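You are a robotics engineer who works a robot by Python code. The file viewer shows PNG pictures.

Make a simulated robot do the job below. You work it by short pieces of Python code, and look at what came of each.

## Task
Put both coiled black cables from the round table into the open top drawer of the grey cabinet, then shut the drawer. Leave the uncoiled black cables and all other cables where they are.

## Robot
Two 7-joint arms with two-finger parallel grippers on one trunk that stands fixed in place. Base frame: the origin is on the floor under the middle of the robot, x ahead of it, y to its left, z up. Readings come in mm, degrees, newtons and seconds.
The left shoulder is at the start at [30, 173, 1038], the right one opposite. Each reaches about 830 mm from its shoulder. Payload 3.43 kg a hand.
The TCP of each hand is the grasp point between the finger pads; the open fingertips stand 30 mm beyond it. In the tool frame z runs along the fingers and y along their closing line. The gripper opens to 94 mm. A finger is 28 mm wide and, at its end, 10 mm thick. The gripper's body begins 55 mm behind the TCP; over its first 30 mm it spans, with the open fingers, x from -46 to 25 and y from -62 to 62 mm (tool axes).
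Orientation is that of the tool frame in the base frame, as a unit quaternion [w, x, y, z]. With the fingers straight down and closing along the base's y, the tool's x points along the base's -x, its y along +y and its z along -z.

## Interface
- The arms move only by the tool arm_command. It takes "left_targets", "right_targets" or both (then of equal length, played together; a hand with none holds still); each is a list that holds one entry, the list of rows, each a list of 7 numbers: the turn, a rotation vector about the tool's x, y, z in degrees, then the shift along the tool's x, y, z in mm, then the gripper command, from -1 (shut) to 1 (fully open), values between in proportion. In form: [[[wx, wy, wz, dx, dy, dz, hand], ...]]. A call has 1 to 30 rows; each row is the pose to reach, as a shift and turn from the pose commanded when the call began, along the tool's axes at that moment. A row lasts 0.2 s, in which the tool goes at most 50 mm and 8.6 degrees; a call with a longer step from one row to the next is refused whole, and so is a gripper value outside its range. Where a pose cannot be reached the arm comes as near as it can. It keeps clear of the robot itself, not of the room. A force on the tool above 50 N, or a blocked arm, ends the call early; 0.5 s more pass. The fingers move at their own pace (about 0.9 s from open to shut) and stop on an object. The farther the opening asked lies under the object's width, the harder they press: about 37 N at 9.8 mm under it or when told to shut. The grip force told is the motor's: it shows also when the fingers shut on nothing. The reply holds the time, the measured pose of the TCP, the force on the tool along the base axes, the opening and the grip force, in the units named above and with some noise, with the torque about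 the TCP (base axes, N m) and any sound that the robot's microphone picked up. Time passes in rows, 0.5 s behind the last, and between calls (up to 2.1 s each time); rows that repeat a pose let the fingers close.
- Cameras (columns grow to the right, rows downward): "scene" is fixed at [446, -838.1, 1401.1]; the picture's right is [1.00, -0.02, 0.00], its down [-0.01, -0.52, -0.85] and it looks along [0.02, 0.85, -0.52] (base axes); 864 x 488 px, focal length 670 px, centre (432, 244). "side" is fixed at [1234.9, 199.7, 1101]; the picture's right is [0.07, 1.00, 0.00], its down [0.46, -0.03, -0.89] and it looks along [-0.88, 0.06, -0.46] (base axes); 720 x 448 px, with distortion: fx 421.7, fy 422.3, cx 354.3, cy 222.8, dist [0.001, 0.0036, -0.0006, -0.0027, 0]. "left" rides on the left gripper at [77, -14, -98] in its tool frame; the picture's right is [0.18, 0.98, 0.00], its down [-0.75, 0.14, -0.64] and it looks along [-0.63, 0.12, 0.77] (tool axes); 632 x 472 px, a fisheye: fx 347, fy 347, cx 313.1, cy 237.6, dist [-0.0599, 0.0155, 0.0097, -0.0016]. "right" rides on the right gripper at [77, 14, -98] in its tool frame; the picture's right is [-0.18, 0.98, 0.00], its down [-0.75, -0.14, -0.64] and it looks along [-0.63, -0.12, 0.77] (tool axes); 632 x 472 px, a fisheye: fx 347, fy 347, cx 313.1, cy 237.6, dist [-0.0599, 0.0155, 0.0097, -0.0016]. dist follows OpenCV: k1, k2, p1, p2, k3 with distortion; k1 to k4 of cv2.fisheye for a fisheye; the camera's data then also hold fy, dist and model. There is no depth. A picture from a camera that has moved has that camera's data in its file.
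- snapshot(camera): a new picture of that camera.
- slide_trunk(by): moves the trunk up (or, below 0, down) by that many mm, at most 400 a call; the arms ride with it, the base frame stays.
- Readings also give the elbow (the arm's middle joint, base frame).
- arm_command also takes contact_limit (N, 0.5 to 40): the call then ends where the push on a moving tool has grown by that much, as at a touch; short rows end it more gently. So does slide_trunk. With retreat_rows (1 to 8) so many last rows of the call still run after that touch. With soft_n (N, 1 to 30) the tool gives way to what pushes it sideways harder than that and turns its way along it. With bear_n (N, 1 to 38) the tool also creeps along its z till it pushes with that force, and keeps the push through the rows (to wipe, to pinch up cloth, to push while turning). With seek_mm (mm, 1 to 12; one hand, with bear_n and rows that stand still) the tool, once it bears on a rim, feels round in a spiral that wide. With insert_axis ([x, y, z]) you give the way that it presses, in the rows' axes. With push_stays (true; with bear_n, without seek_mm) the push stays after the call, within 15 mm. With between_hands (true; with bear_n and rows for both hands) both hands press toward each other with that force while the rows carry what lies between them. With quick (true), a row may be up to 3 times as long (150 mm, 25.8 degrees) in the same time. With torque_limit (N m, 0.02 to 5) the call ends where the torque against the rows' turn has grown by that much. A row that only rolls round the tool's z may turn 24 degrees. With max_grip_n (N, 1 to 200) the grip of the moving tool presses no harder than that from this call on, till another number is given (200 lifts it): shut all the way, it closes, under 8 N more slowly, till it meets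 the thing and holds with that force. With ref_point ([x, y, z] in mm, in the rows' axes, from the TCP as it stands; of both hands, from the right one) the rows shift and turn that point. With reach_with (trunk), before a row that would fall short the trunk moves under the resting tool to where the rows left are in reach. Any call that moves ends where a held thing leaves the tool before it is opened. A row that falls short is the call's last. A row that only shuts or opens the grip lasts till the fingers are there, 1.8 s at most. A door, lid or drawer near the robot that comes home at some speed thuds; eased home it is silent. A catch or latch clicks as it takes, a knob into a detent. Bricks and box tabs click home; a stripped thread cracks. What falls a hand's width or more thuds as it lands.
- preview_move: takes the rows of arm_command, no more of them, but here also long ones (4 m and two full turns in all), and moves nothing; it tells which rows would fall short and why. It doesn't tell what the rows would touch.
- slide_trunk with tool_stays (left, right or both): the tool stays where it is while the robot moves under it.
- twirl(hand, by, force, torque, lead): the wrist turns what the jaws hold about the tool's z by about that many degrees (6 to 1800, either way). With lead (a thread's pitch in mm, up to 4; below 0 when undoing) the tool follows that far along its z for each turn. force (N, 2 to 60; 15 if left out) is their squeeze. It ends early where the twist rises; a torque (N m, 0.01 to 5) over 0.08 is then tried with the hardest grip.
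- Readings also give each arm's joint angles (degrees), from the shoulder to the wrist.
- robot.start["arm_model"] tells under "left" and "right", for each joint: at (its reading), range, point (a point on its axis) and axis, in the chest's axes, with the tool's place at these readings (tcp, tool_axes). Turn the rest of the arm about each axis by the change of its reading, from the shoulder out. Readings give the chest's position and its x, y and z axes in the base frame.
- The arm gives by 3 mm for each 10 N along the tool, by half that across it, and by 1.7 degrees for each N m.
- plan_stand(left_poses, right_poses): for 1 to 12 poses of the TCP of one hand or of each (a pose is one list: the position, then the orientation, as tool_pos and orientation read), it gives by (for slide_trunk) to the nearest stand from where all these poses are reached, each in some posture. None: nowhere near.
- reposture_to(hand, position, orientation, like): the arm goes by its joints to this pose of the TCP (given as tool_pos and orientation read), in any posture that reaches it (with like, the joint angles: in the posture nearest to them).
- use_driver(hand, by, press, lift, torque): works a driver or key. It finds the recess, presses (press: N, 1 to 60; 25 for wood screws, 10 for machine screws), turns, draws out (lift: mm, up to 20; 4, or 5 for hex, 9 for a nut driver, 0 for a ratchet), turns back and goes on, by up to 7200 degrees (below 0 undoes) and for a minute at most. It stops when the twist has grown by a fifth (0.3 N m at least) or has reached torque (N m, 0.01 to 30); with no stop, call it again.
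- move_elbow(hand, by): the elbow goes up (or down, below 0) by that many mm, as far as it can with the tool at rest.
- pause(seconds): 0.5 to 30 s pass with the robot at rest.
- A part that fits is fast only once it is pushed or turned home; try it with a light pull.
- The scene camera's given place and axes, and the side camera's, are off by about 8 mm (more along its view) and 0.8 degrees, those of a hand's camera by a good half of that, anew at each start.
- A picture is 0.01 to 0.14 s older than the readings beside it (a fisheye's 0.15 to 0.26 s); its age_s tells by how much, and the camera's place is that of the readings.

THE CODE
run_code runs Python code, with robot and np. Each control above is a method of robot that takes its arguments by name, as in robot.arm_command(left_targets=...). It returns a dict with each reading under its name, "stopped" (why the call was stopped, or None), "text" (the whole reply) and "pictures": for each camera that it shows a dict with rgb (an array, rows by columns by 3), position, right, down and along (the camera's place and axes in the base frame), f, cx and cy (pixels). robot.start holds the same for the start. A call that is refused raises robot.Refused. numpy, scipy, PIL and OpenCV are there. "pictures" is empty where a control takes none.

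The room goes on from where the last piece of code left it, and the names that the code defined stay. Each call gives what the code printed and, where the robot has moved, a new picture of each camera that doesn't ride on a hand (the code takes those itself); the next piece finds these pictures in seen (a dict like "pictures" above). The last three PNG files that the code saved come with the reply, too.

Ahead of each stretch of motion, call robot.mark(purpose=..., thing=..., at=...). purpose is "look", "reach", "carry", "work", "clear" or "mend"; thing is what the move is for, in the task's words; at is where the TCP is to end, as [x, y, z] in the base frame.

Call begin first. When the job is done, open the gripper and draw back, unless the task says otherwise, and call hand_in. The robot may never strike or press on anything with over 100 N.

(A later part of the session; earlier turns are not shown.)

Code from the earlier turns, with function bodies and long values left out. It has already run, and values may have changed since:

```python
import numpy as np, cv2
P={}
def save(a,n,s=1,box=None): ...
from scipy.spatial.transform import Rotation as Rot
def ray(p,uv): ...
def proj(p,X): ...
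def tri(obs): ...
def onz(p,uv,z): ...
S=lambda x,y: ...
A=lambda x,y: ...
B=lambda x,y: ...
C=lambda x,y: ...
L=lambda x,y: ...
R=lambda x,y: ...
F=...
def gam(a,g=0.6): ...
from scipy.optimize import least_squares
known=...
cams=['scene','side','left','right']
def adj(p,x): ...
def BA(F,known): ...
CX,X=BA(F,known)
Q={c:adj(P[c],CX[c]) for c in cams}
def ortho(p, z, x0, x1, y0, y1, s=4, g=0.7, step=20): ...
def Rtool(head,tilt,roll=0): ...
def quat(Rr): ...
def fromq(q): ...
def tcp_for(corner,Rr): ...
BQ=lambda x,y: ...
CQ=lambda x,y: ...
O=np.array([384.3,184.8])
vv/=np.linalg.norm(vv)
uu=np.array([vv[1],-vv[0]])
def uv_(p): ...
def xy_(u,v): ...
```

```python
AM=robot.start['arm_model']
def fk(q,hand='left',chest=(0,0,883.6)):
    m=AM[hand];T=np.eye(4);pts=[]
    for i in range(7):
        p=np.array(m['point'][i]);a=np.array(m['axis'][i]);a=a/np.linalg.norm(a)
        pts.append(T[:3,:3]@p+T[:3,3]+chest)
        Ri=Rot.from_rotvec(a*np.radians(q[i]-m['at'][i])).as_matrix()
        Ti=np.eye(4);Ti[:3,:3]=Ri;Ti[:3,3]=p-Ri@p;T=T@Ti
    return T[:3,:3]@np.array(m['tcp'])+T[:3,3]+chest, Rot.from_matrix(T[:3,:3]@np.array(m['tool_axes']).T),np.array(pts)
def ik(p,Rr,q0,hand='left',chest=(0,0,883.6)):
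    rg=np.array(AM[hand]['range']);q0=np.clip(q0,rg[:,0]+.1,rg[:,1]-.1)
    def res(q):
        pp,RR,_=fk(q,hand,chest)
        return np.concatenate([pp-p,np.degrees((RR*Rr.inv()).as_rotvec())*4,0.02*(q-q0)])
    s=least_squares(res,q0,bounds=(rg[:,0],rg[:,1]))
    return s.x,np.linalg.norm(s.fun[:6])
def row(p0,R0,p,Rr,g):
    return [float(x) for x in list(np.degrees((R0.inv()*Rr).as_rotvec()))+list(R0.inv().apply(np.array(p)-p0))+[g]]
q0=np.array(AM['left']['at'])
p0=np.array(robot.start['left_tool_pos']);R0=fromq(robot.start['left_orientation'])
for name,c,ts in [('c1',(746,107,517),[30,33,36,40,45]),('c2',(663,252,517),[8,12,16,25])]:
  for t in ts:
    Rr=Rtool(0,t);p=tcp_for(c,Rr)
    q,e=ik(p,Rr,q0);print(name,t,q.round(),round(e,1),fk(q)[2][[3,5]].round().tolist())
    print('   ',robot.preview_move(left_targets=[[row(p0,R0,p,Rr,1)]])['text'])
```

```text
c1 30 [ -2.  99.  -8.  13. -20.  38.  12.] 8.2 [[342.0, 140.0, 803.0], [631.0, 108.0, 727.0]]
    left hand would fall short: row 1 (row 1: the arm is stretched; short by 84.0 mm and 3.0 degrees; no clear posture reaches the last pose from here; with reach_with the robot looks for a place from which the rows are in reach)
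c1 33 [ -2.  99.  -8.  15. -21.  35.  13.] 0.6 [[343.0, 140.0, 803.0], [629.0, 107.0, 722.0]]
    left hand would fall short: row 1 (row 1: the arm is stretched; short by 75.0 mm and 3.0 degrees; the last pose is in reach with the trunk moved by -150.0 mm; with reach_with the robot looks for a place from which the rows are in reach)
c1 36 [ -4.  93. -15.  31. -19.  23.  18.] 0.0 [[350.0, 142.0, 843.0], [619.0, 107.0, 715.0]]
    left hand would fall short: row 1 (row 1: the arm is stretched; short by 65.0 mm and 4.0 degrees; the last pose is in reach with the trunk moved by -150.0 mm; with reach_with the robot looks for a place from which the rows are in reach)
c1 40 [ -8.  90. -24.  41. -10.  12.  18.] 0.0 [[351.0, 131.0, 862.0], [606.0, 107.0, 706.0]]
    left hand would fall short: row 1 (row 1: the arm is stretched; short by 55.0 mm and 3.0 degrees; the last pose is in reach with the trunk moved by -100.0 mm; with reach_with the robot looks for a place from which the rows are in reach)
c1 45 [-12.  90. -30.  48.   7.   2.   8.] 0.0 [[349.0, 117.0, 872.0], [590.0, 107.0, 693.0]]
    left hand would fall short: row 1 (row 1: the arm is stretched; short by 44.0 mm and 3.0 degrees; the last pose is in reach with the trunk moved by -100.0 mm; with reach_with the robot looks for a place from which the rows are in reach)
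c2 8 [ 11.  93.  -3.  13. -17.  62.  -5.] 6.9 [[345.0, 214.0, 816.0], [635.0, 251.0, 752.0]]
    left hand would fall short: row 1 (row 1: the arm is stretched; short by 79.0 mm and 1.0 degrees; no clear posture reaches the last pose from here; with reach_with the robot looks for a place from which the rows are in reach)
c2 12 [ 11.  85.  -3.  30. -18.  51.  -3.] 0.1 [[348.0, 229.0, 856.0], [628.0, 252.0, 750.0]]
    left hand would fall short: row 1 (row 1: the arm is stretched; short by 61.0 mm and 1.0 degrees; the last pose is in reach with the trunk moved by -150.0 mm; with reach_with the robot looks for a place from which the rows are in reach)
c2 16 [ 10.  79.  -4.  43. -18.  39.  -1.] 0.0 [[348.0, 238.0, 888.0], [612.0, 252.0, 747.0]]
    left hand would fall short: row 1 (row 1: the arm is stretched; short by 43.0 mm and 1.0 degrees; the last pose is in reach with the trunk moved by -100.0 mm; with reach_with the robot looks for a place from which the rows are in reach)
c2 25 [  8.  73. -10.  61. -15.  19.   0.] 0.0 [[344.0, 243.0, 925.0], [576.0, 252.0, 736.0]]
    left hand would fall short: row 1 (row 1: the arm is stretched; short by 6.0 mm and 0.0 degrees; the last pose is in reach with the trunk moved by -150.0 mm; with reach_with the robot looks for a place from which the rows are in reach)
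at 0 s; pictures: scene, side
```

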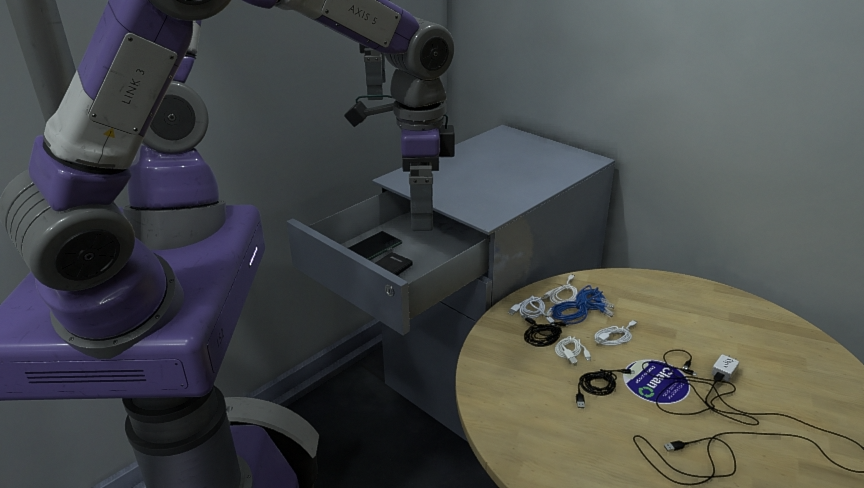

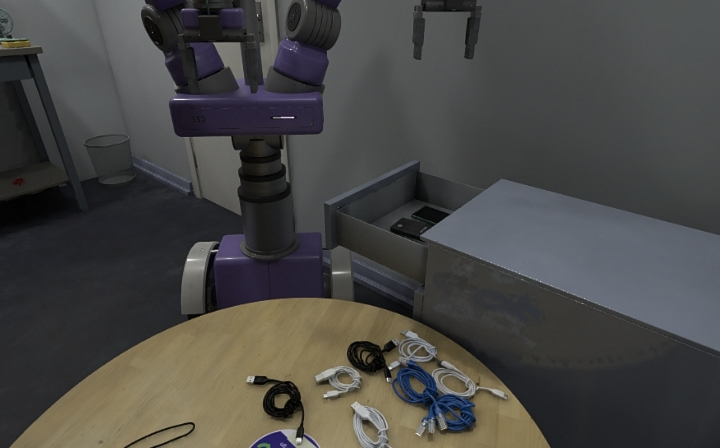

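```python
from scipy.spatial.transform import Slerp
from scipy.interpolate import BSpline
def show(r):
    print('stopped:',r['stopped'])
    print(r['text'])
def path(ps,Rs,gs,step=40,dang=7,n=None,ease=0.5):
    """smooth curve with control points ps (clamped B-spline); Rs, gs: [(s,value)] over the way's share"""
    ps=np.array(ps,float);k=min(2,len(ps)-1)
    t=np.concatenate([np.zeros(k),np.linspace(0,1,len(ps)-k+1),np.ones(k)])
    c=BSpline(t,ps,k)(np.linspace(0,1,400));d=np.concatenate([[0],np.cumsum(np.linalg.norm(np.diff(c,axis=0),axis=1))])
    d=d/d[-1] if d[-1]>0 else np.linspace(0,1,400)
    sl=Slerp([a for a,b in Rs],Rot.concatenate([b for a,b in Rs]))
    for m in range(n or 1,31):
        x=np.arange(m+1)/m;s=np.clip(x-ease*np.sin(2*np.pi*x)/(2*np.pi),0,1)
        pp=np.stack([np.interp(s,d,c[:,i]) for i in range(3)],1);RR=sl(s)
        if np.linalg.norm(np.diff(pp,axis=0),axis=1).max()<=step and np.degrees((RR[:-1].inv()*RR[1:]).magnitude()).max()<=dang: break
    g=np.interp(s,[a for a,b in gs],[b for a,b in gs])
    return [(pp[i],RR[i],g[i]) for i in range(1,m+1)]
CMD={}
def sync(r,hands=('left','right')):
    for h in hands: CMD[h]=(np.array(r[h+'_tool_pos'],float),fromq(r[h+'_orientation']))
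def rows(h,pl): return [[row(*CMD[h],*x) for x in pl]]
def go(left=None,right=None,preview=False,**kw):
    a={}
    if left: a['left_targets']=rows('left',left)
    if right: a['right_targets']=rows('right',right)
    if preview:
        print(robot.preview_move(**a)['text']);return
    r=robot.arm_command(**a,**kw)
    for h,pl in (('left',left),('right',right)):
        if pl:
            if r['stopped']: sync(r,(h,))
            else: CMD[h]=(np.array(pl[-1][0],float),pl[-1][1])
    show(r);return r
G=lambda w:2*w/94-1
R1=Rtool(3,36);g1=tcp_for((745,107,517),R1)
robot.mark(purpose='reach',thing='first coiled black cable',at=[float(x) for x in g1.round()])
r=robot.slide_trunk(by=-155);show(r);sync(r)
pl0,Rl0=CMD['left'];pr0,Rr0=CMD['right']
pre1=g1+[-15,0,60]
Lp=path([pl0,(560,230,850),(690,110,700),pre1],[(0,Rl0),(.85,R1),(1,R1)],[(0,1),(1,1)],step=46,ease=.4)
Rp=path([pr0,(310,-170,pr0[2]+10)],[(0,Rr0),(1,Rr0)],[(0,1),(1,1)],n=10)
Rp+= [Rp[-1]]*(len(Lp)-len(Rp))
for p,Rr,g in Lp: print(p.round(),uv_(p).round(),(p+Rr.apply([85,-14,-100])).round())
go(Lp,Rp,preview=True)
```

```text
stopped: None
time: 2.5
left_tool_pos: [342.6, 434.4, 866.7]
left_orientation: [0.0, 0.0, 1.0, -0.001]
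left_contact_force: [0.3, 0.7, -0.2]
left_ft_torque: [0.0, -0.02, -0.02]
left_grip_width: 94.1
left_finger_force: 0.0
left_joint angles: [25.9, 5.4, -4.5, 101.3, -18.7, 64.1, -23.4]
left_elbow: [90.8, 310.3, 1170.8]
right_tool_pos: [428.8, 13.4, 822.5]
right_orientation: [0.0, 0.0, 1.0, 0.0]
right_contact_force: [-0.2, 0.5, 0.1]
right_ft_torque: [0.01, 0.01, 0.01]
right_grip_width: 93.8
right_finger_force: 0.0
right_joint angles: [-40.2, 35.8, -14.7, 97.0, -10.8, 58.0, 34.0]
right_elbow: [203.2, -129.9, 1153.2]
trunk travel left (down, up): [0.0, 410.0]
chest position: [0.0, 0.1, 883.9]
chest axes: [[1.0, 0.0, 0.0], [0.0, 1.0, 0.0], [0.0, 0.0, 1.0]]
[357. 421. 866.] [149. 186.] [269. 407. 964.]
[372. 407. 864.] [149. 165.] [282. 393. 960.]
[389. 391. 862.] [150. 142.] [297. 376. 955.]
[408. 373. 860.] [150. 115.] [313. 358. 950.]
[431. 351. 857.] [151.  84.] [332. 336. 943.]
[456. 328. 852.] [152.  49.] [354. 312. 934.]
[484. 301. 846.] [153.  11.] [379. 285. 923.]
[515. 273. 838.] [154. -31.] [405. 256. 909.]
[546. 244. 827.] [155. -73.] [433. 226. 892.]
[577. 215. 812.] [ 157. -116.] [460. 197. 872.]
[606. 188. 793.] [ 158. -155.] [486. 169. 846.]
[631. 165. 768.] [ 159. -189.] [509. 146. 815.]
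[652. 146. 741.] [ 161. -217.] [528. 127. 782.]
[670. 132. 715.] [ 164. -240.] [545. 112. 750.]
[686. 122. 690.] [ 167. -259.] [559. 101. 721.]
[698. 115. 667.] [ 171. -272.] [572.  94. 698.]
[708. 111. 647.] [ 175. -283.] [582.  90. 677.]
[717. 108. 628.] [ 179. -290.] [590.  87. 659.]
[724. 107. 609.] [ 183. -296.] [597.  86. 640.]
every row is in reach
at 2 s; pictures: scene, side
```

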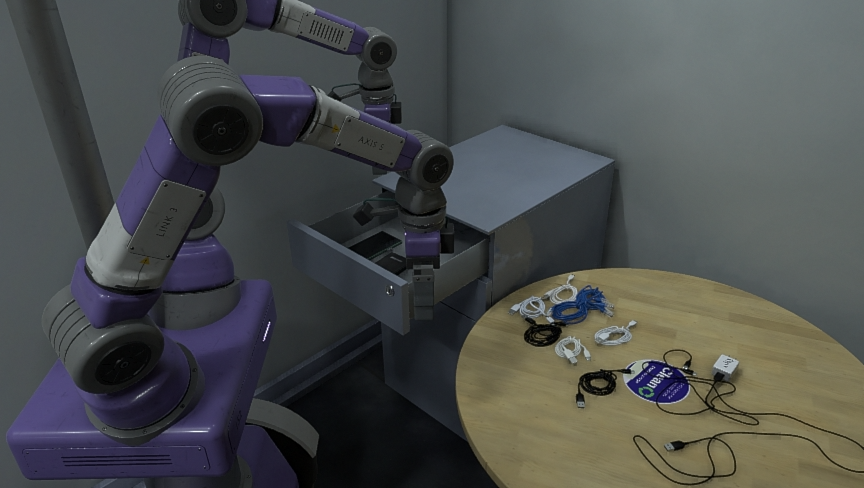

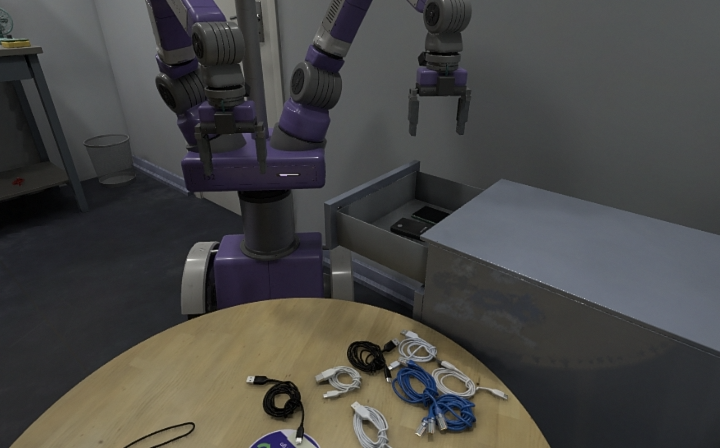

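```python
r=go(Lp,Rp)
def snap(c,n=3):
    ps=[robot.snapshot(camera=c)['pictures'][c] for i in range(n)]
    p=dict(ps[-1]);p['rgb']=np.mean([x['rgb'] for x in ps],0);p['name']=c;return p
L1=snap('left');S1=snap('scene');D1=snap('side')
save(L1['rgb'],'a.png',2)
save(ortho(adj(L1,CX['left']),522,590,860,20,350,3,g=1),'b.png')
```

```text
stopped: None
time: 6.7
left_tool_pos: [722.5, 107.3, 608.4]
left_orientation: [0.307, -0.027, 0.951, 0.008]
left_contact_force: [0.0, 0.5, 0.3]
left_ft_torque: [-0.06, -0.03, 0.0]
left_grip_width: 94.1
left_finger_force: 0.1
left_joint angles: [-6.9, 77.8, -9.0, 52.2, -42.9, 20.4, 41.0]
left_elbow: [350.7, 154.3, 927.0]
right_tool_pos: [310.5, -168.7, 832.8]
right_orientation: [0.0, 0.0, 1.0, 0.0]
right_contact_force: [0.2, 0.5, -0.5]
right_ft_torque: [-0.01, -0.04, 0.05]
right_grip_width: 93.8
right_finger_force: 0.0
right_joint angles: [-34.2, 1.9, -23.0, 131.6, -23.9, 53.2, 26.7]
right_elbow: [73.7, -269.8, 1190.9]
left joints allow a turn about the tool's z of: [220.0, -190.0]
right joints allow a turn about the tool's z of: [140.0, -200.0]
trunk travel left (down, up): [0.0, 410.0]
chest position: [-0.1, 0.1, 884.0]
chest axes: [[1.0, 0.0, 0.0001], [0.0, 1.0, 0.0], [-0.0001, 0.0, 1.0]]
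at 7 s; pictures: scene, side, a.png, b.png
```

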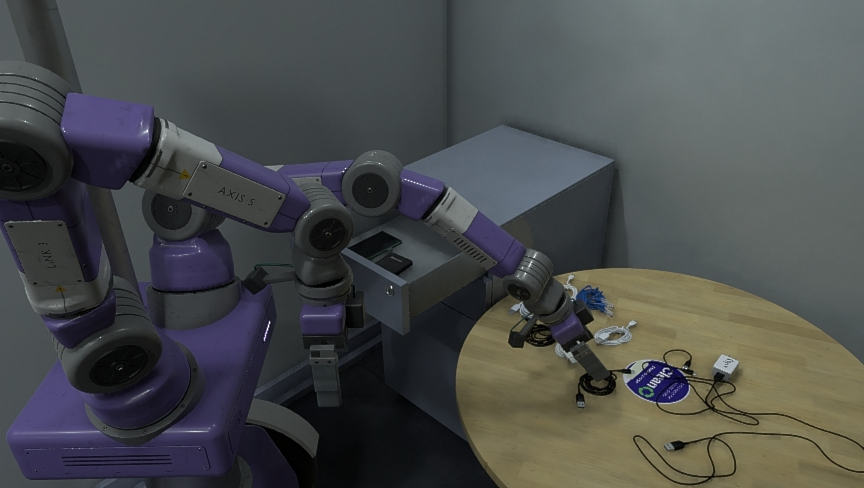

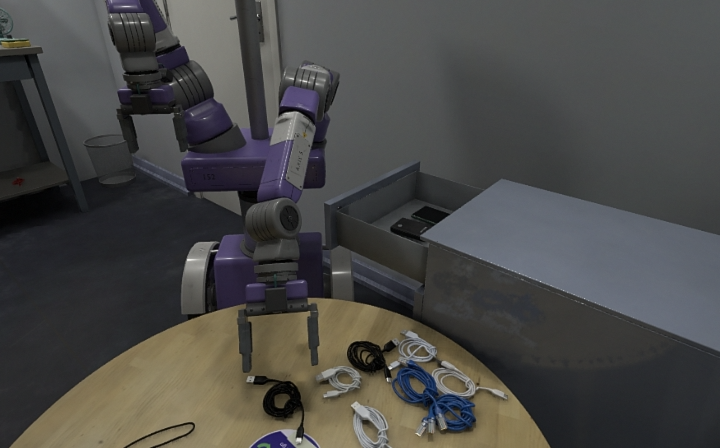

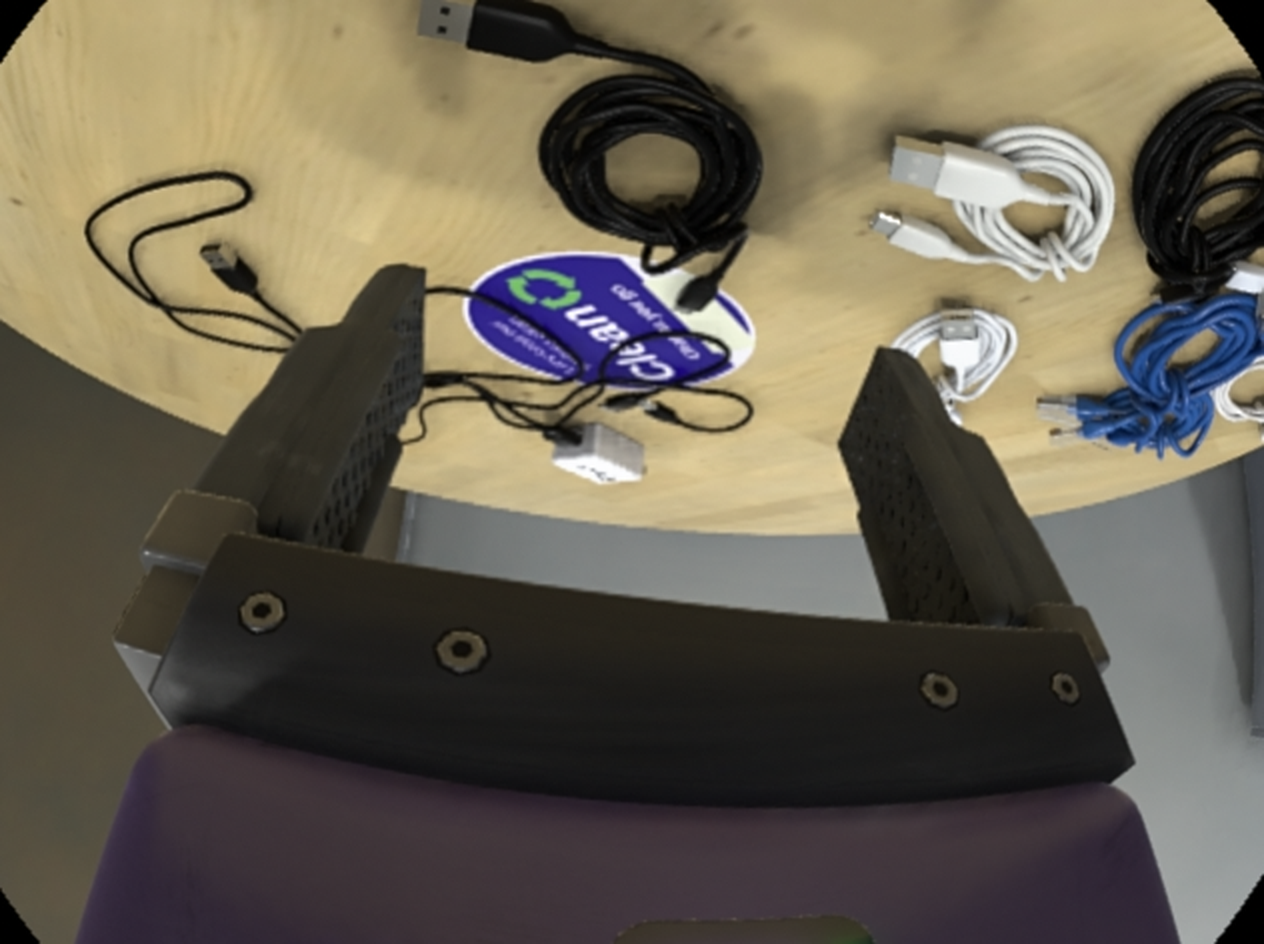

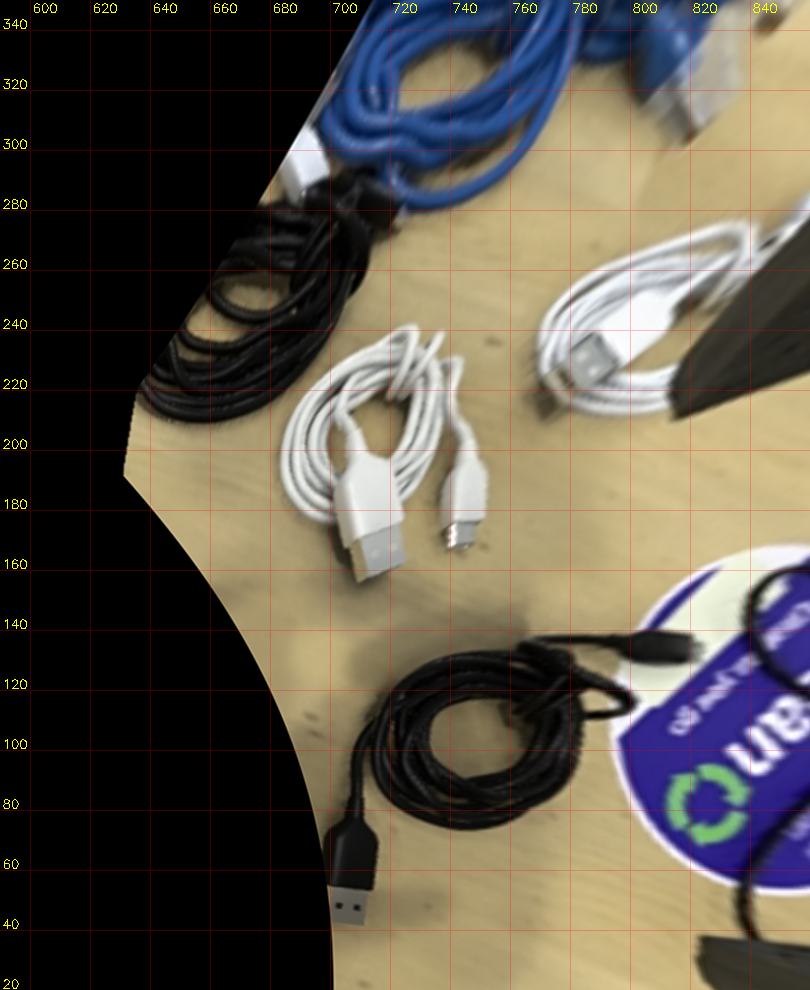

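```python
l1=lambda x,y:(L1,(x/2-.5,y/2-.5))
F['coil1 usb'].append(l1(443,20));F['coil1 ctr'].append(l1(652,166))
F['logo']=[l1(543,289),S(528,456),R(573,354)]
F['white3 usb'].append(l1(912,165))
F['white3 mini']=[l1(880,222),S(356,355),A(380,343)]
F['loose usb']=[l1(214,256),S(596,620),R(478,368)]
F.pop('side top front',None)
pt=np.array(r['left_tool_pos']);Rt=fromq(r['left_orientation'])
for loc in [(14,-47,30),(14,47,30),(-14,47,30),(-14,-47,30)]:
    Xw=pt+Rt.apply(loc);print(loc,((proj(adj(L1,CX['left']),Xw)+.5)*2).round(),((proj(L1,Xw)+.5)*2).round(),proj(Q['side'],Xw).round(1),proj(Q['scene'],Xw).round(1))
CX,X=BA(F,known)
save(gam(D1['rgb'],.8),'a.png',8,(225,300,335,425))
save(gam(S1['rgb'],.8),'b.png',8,(540,310,640,415))
```

```text
(14, -47, 30) [[440. 283.]] [[413. 289.]] [[249.8 368.5]] [[597.7 377.8]]
(14, 47, 30) [[874. 355.]] [[848. 359.]] [[309.1 362.6]] [[583.9 344. ]]
(-14, 47, 30) [[833. 453.]] [[808. 457.]] [[309.  365.9]] [[596.6 336.5]]
(-14, -47, 30) [[436. 394.]] [[411. 399.]] [[247.1 372.2]] [[611.4 370. ]]
scene [-2.63 -2.59 -1.72  0.35 -1.18  0.8 ]
side [-8.06  3.74  7.66 -0.12  0.06  0.39]
left [-2.56  0.3  -1.97 -0.21 -0.63 -0.03]
right [-4.96  0.36  3.66 -0.05  0.27 -0.07]
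coil1 ctr [747.2 105.3 519.3] [0.6, 0.2, 0.7, 0.1]
coil1 usb [703.3  49.  521.8] [0.2, 0.2, 0.2, 0.1]
coil1 mini [821.  136.3 518.1] [0.0, 0.0]
coil2 ctr [665.2 251.5 521. ] [0.1, 0.1]
white usb [609.2 330.4 521.8] [0.6, 0.6, 0.5]
white2 mini [770.1 471.  517.8] [0.1, 0.5, 1.0]
white3 usb [712.1 164.8 524.3] [1.3, 0.4, 1.3, 0.5]
cab corner near [556.8 363.3 704.4] [1.4, 1.7, 1.7, 0.6]
cab corner far [302.1 618.7 709.3] [0.4, 0.3, 0.2]
front top near outer [383.3 184.3 699.6] [0.3, 0.4, 0.2]
front top near inner [393.6 196.  699.9] [1.1, 0.2, 0.7, 1.2]
front top far outer [127.1 439.5 701.4] [0.1, 0.1]
front top far inner [137.2 450.2 701.3] [0.2, 0.2]
front bot near outer [382.8 184.6 584.2] [0.7, 0.2, 0.5]
side top rear [555.7 377.7 680. ] [0.2, 0.2]
disk corner [397.  415.6 604.8] [0.2, 0.2]
phone corner [370.6 512.7 600.7] [0.1, 0.1]
logo [832.5  82.6 517. ] [0.1, 0.7, 0.8]
white3 mini [744.8 173.9 518.9] [0.6, 1.1, 1.0]
loose usb [830.2 -53.7 520.9] [0.4, 0.3, 0.8]
known [ 1.   0.1 -1.  -0.5 -0.5  0.  -0.9 -0.2  0.   0.2  0.3  0.3]
at 7 s; pictures: a.png, b.png
```

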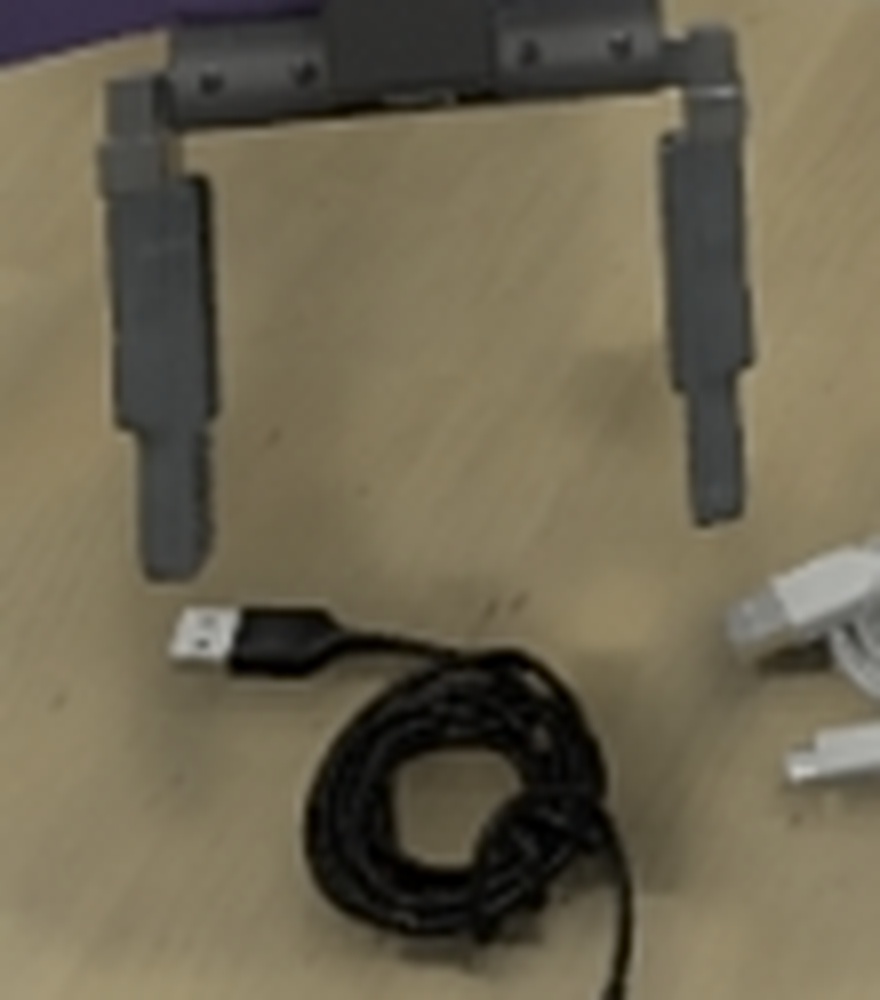

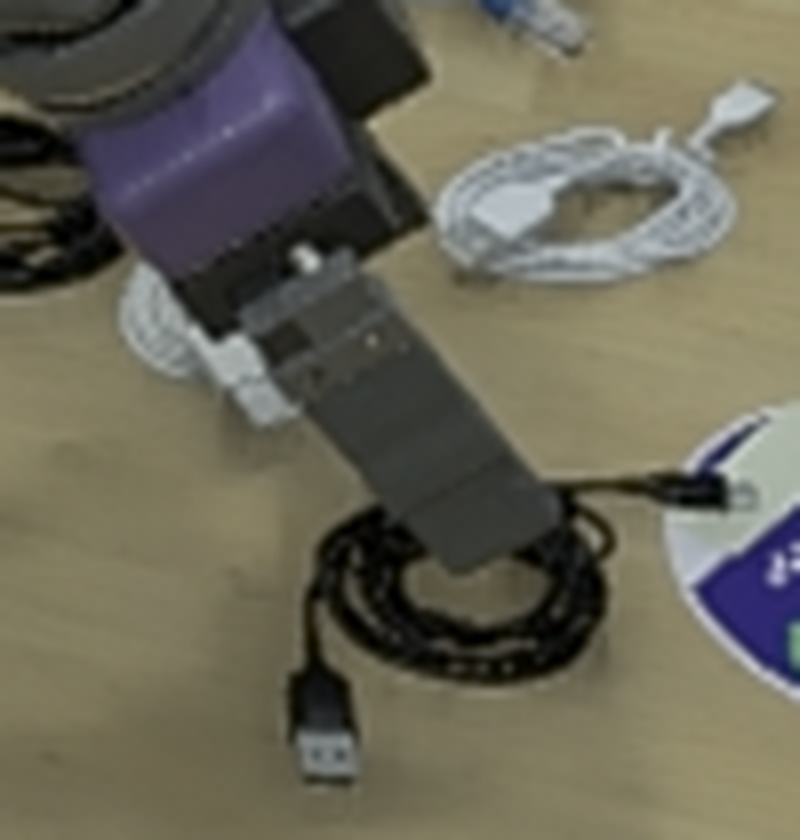

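```python
Q={c:adj(P[c],CX[c]) for c in cams}
a=tcp_for((745,105,524),R1)
p,Rr=CMD['left']
pl=path([p,a+[0,0,25],a],[(0,R1),(1,R1)],[(0,1),(.5,G(82)),(1,G(82))],step=20)
go(pl,preview=True)
r=go(pl)
pl=[(a+[0,0,-1.5*i],R1,G(82)) for i in range(1,9)]
r=go(pl,contact_limit=3)
print('corner',np.array(r['left_tool_pos'])+fromq(r['left_orientation']).apply([14,0,30]))
L2=snap('left');save(L2['rgb'],'a.png',2)
save(gam(snap('scene')['rgb'],.8),'b.png',8,(540,320,650,425))
```

```text
every row is in reach
stopped: None
time: 7.9
left_tool_pos: [737.7, 105.2, 555.8]
left_orientation: [0.307, -0.027, 0.951, 0.008]
left_contact_force: [-0.9, -1.0, -0.8]
left_ft_torque: [-0.02, -0.01, -0.06]
left_grip_width: 81.9
left_finger_force: 0.0
left_joint angles: [-2.5, 91.2, -3.8, 32.6, -41.1, 25.5, 33.1]
left_elbow: [352.0, 147.7, 851.1]
right_tool_pos: [310.6, -168.7, 832.7]
right_orientation: [0.0, 0.0, 1.0, 0.0]
right_contact_force: [0.5, -0.9, -0.1]
right_ft_torque: [0.02, -0.02, 0.0]
right_grip_width: 93.8
right_finger_force: 0.0
right_joint angles: [-34.2, 1.9, -23.0, 131.6, -23.9, 53.2, 26.7]
right_elbow: [73.7, -269.8, 1190.9]
left joints allow a turn about the tool's z of: [210.0, -170.0]
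trunk travel left (down, up): [0.0, 410.0]
chest position: [0.0, 0.1, 884.0]
chest axes: [[1.0, 0.0, 0.0], [0.0, 1.0, 0.0], [0.0, 0.0, 1.0]]
stopped: stopped in row 4 (left hand): the force on the tool changed by as much as was asked; the commanded pose now lies on the row's line, as far along as the tool got
time: 9.2
left_tool_pos: [738.7, 105.0, 552.1]
left_orientation: [0.307, -0.027, 0.951, 0.008]
left_contact_force: [-0.5, -0.3, 1.6]
left_ft_torque: [0.06, -0.01, 0.07]
left_grip_width: 81.9
left_finger_force: 0.1
left_joint angles: [-2.4, 91.7, -3.8, 32.1, -41.0, 25.5, 33.0]
left_elbow: [349.3, 149.1, 846.4]
right_tool_pos: [310.5, -168.7, 832.7]
right_orientation: [0.0, 0.0, 1.0, 0.0]
right_contact_force: [-0.4, -0.3, 0.0]
right_ft_torque: [0.02, 0.02, 0.01]
right_grip_width: 93.8
right_finger_force: 0.1
right_joint angles: [-34.2, 1.9, -23.0, 131.6, -23.9, 53.2, 26.7]
right_elbow: [73.9, -268.5, 1188.9]
left joints allow a turn about the tool's z of: [210.0, -160.0]
trunk travel left (down, up): [0.0, 410.0]
chest position: [-0.1, 0.1, 884.0]
chest axes: [[1.0, 0.0, 0.0001], [0.0, 1.0, 0.0], [-0.0001, 0.0, 1.0]]
stopped in row 4 (left hand): the force on the tool changed by as much as was asked; the commanded pose now lies on the row's line, as far along as the tool got
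corner [744.87508152 105.30380122 519.57653043]
at 9 s; pictures: scene, side, a.png, b.png
```

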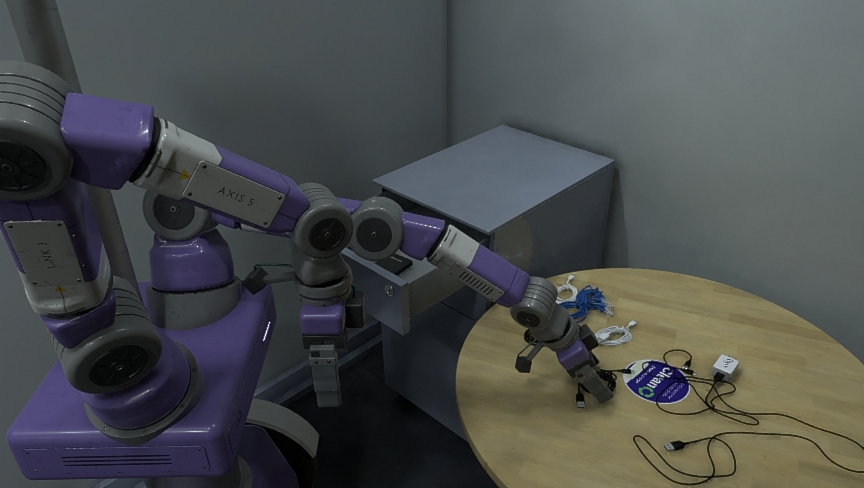

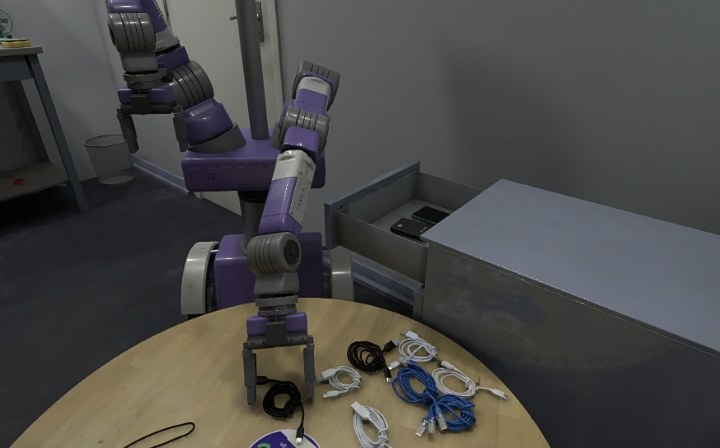

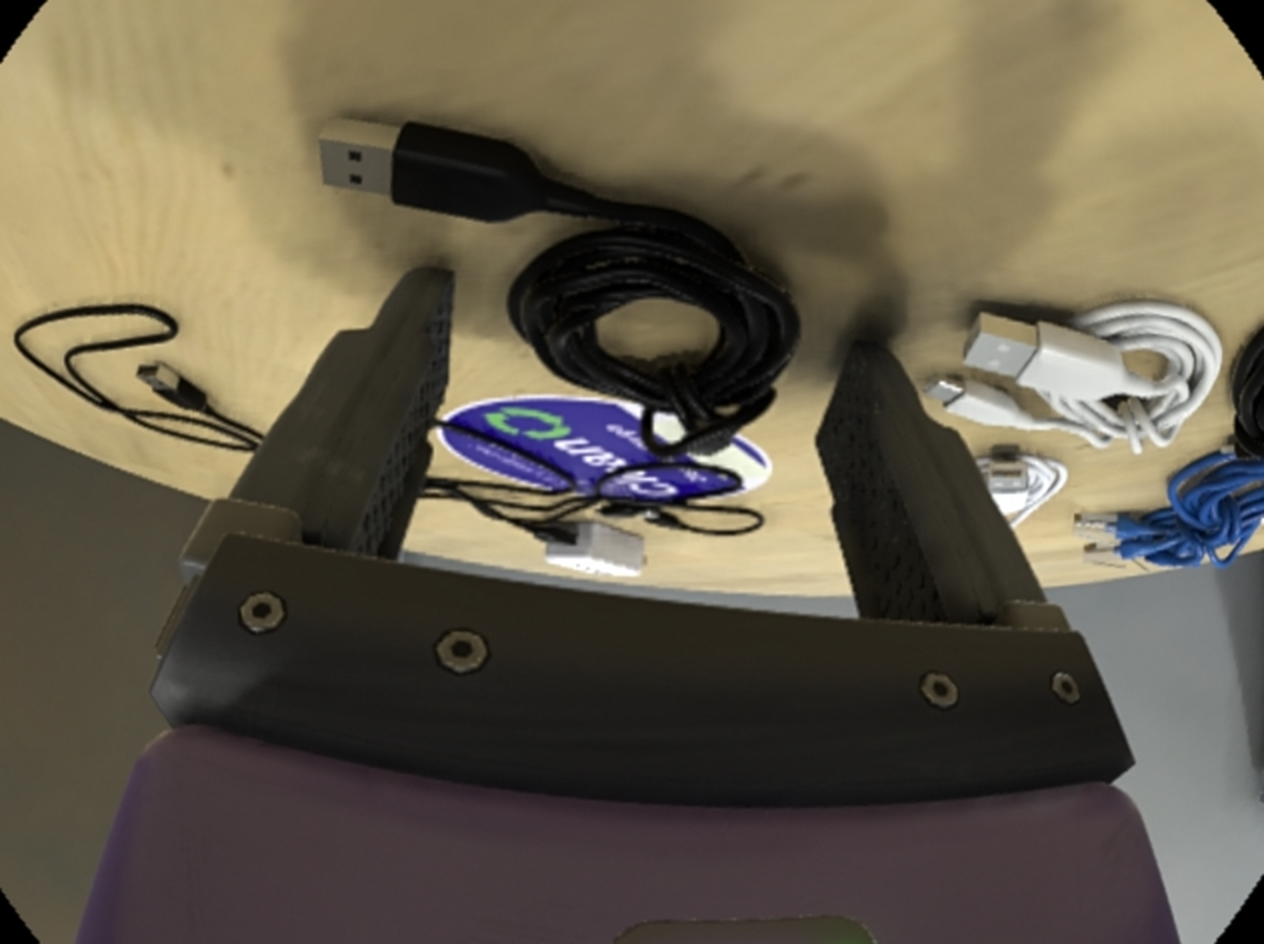

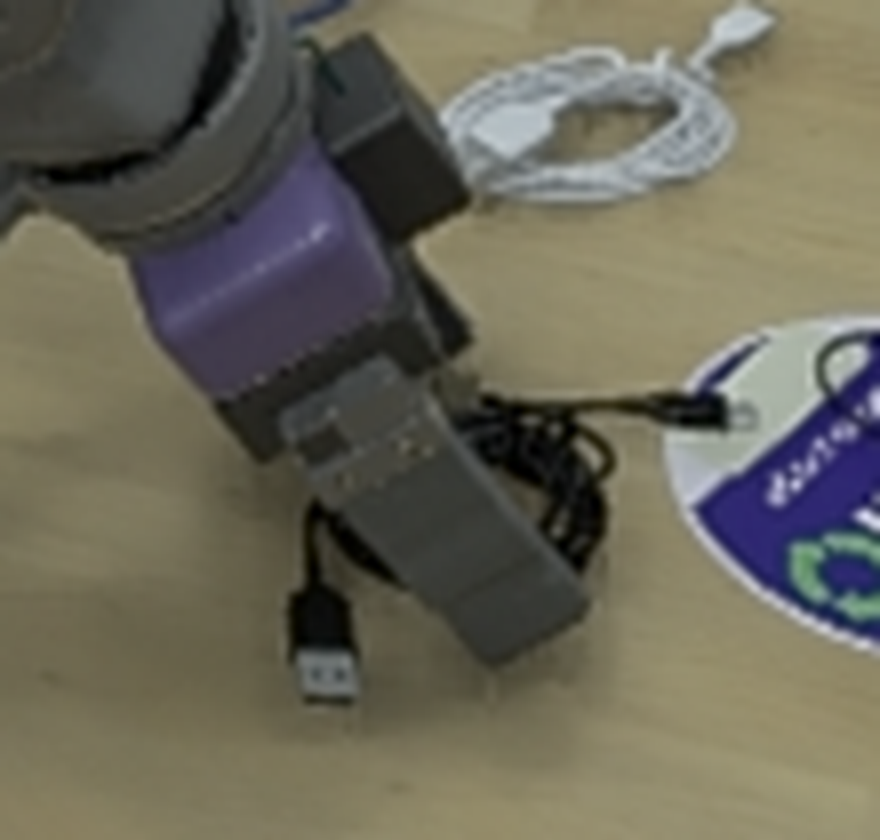

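```python
l2=lambda x,y:(L2,(x/2-.5,y/2-.5))
print(robot.snapshot(camera='left')['text'])
F['mark']=[l1(744,30),l2(794,181)]
F['logo'].append(l2(527,421));F['coil1 usb'].append(l2(356,168));F['white3 mini'].append(l2(938,386));F['loose usb'].append(l2(152,374))
CX,X=BA(F,known)
# plane sweep on table texture
a1=adj(L1,CX['left']);a2=adj(L2,CX['left'])
xs,ys=np.meshgrid(np.arange(800,880,.5),np.arange(60,110,.5))
for z in range(510,524):
    W=np.stack([xs.ravel(),ys.ravel(),np.full(xs.size,z)],1);I=[]
    for p in (a1,a2,adj(P['scene'],CX['scene'])):
        uv=proj(p,W).reshape(*xs.shape,2).astype(np.float32)
        I.append(cv2.GaussianBlur(cv2.remap(p['rgb'].mean(2).astype(np.float32),uv[...,0],uv[...,1],cv2.INTER_LINEAR),(0,0),2).ravel())
    print(z,np.corrcoef(I)[[0,0,1],[1,2,2]].round(3))
```

```text
taken
scene [-3.73 -2.24  3.55  0.39 -1.14  0.89]
side [-11.83   3.63  11.84  -0.03   0.25   0.5 ]
left [-3.16 -0.61 -0.43 -0.33 -0.77  0.09]
right [-4.29  0.26  4.06 -0.02  0.18 -0.02]
coil1 ctr [744.9 104.2 521.8] [0.8, 0.2, 0.5, 0.1]
coil1 usb [701.5  49.4 525.1] [0.6, 0.6, 0.3, 0.8, 0.5]
coil1 mini [818.5 134.8 520.7] [0.1, 0.1]
coil2 ctr [663.8 249.9 523.6] [0.2, 0.1]
white usb [608.2 328.7 524.2] [0.6, 0.7, 0.6]
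white2 mini [768.6 468.  520. ] [0.3, 0.3, 0.9]
white3 usb [710.9 162.2 526.8] [0.7, 0.5, 1.8, 0.5]
cab corner near [556.4 361.8 705.7] [1.4, 1.8, 1.9, 0.7]
cab corner far [303.6 616.4 710.9] [0.2, 0.2, 0.1]
front top near outer [383.2 184.5 700.7] [0.3, 0.4, 0.1]
front top near inner [393.6 195.9 701. ] [1.1, 0.2, 0.4, 0.9]
front top far outer [128.7 439.  702.9] [0.0, 0.0]
front top far inner [138.8 449.6 702.8] [0.1, 0.1]
front bot near outer [382.8 184.1 586.4] [0.7, 0.1, 0.5]
side top rear [555.2 375.9 681.5] [0.3, 0.3]
disk corner [397.5 414.5 606.7] [0.3, 0.2]
phone corner [371.5 511.  602.9] [0.3, 0.2]
logo [829.3  82.1 519.6] [0.9, 0.6, 0.9, 0.7]
white3 mini [742.3 171.8 522. ] [2.4, 1.2, 1.4, 0.9]
loose usb [827.3 -53.2 522.8] [1.5, 0.3, 1.0, 1.2]
mark [691.6 112.4 521.3] [1.0, 0.6]
known [ 0.3  0.4 -1.2 -0.3 -0.  -0.  -0.3 -0.3  0.2  0.4 -0.2  0. ]
510 [0.01  0.237 0.068]
511 [0.039 0.3   0.077]
512 [0.085 0.364 0.094]
513 [0.127 0.422 0.11 ]
514 [0.175 0.476 0.122]
515 [0.229 0.538 0.134]
516 [0.284 0.637 0.172]
517 [0.348 0.781 0.243]
518 [0.415 0.918 0.326]
519 [0.468 0.953 0.448]
520 [0.546 0.851 0.621]
521 [0.662 0.681 0.717]
522 [0.782 0.522 0.646]
523 [0.881 0.387 0.492]
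at 9 s; pictures: none, as the robot has not moved
```

```python
p,_=CMD['left']
r=go([(p+[0,0,0.6],R1,-1)]*2,max_grip_n=20)
L3=snap('left');save(L3['rgb'],'a.png',2)
```

```text
stopped: None
time: 10.6
left_tool_pos: [738.6, 104.6, 554.2]
left_orientation: [0.31, -0.021, 0.95, 0.009]
left_contact_force: [-0.6, 0.7, -0.5]
left_ft_torque: [0.0, 0.0, -0.01]
left_grip_width: 57.1
left_finger_force: 0.0
left_joint angles: [-2.4, 91.6, -4.1, 32.4, -41.2, 24.9, 33.0]
left_elbow: [351.6, 149.0, 848.4]
right_tool_pos: [310.5, -168.7, 832.7]
right_orientation: [0.0, 0.0, 1.0, 0.0]
right_contact_force: [-0.1, 0.1, 0.3]
right_ft_torque: [0.01, -0.03, 0.02]
right_grip_width: 93.8
right_finger_force: 0.0
right_joint angles: [-34.2, 1.9, -23.0, 131.6, -23.9, 53.2, 26.7]
right_elbow: [73.9, -268.5, 1188.9]
left joints allow a turn about the tool's z of: [210.0, -170.0]
trunk travel left (down, up): [0.0, 410.0]
chest position: [0.0, 0.1, 884.0]
chest axes: [[1.0, 0.0, 0.0], [0.0, 1.0, 0.0], [0.0, 0.0, 1.0]]
at 11 s; pictures: scene, side, a.png
```

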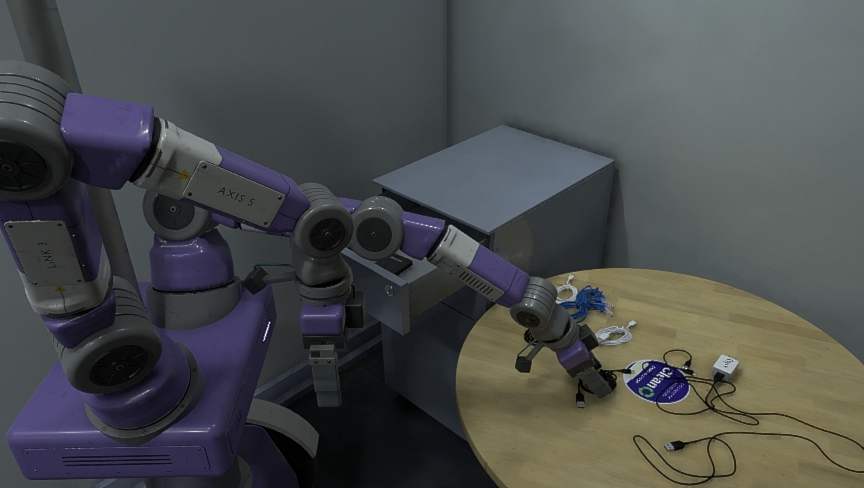

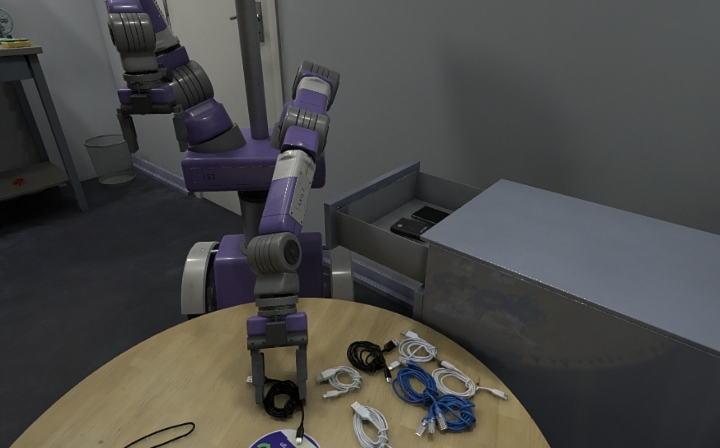

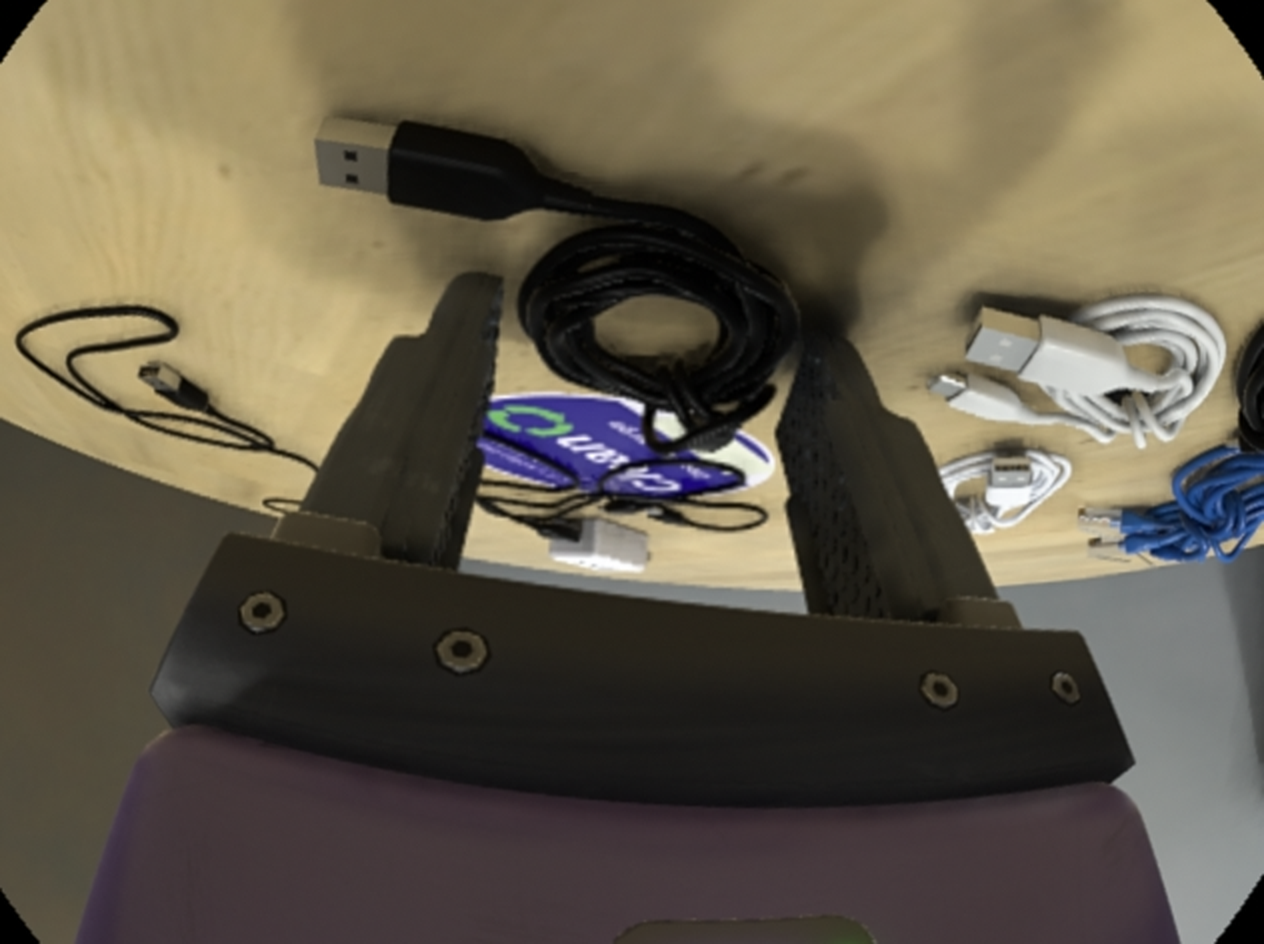

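```python
r=robot.pause(seconds=0.6);show(r)
L3=snap('left');save(L3['rgb'],'a.png',2)
save(gam(snap('side')['rgb'],.8),'b.png',8,(225,340,335,448))
```

```text
stopped: None
time: 11.3
left_tool_pos: [738.6, 104.6, 554.4]
left_orientation: [0.31, -0.021, 0.95, 0.01]
left_contact_force: [-0.4, 0.4, 0.6]
left_mean force: [-0.1, -0.07, 0.17]
left_ft_torque: [-0.01, -0.01, 0.0]
left_grip_width: 43.4
left_finger_force: 1.9
left_joint angles: [-2.5, 91.6, -4.2, 32.5, -41.3, 24.9, 33.0]
left_elbow: [351.6, 149.0, 848.4]
right_tool_pos: [310.5, -168.7, 832.7]
right_orientation: [0.0, 0.0, 1.0, 0.0]
right_contact_force: [-0.6, -0.7, 0.5]
right_mean force: [-0.09, 0.11, -0.37]
right_ft_torque: [0.0, 0.0, 0.02]
right_grip_width: 93.8
right_finger_force: 0.0
right_joint angles: [-34.2, 1.9, -23.0, 131.6, -23.9, 53.2, 26.7]
right_elbow: [73.9, -268.5, 1188.9]
trunk travel left (down, up): [0.0, 410.0]
chest position: [0.0, 0.1, 884.0]
chest axes: [[1.0, 0.0, 0.0], [0.0, 1.0, 0.0], [0.0, 0.0, 1.0]]
at 13 s; pictures: scene, side, a.png, b.png
```

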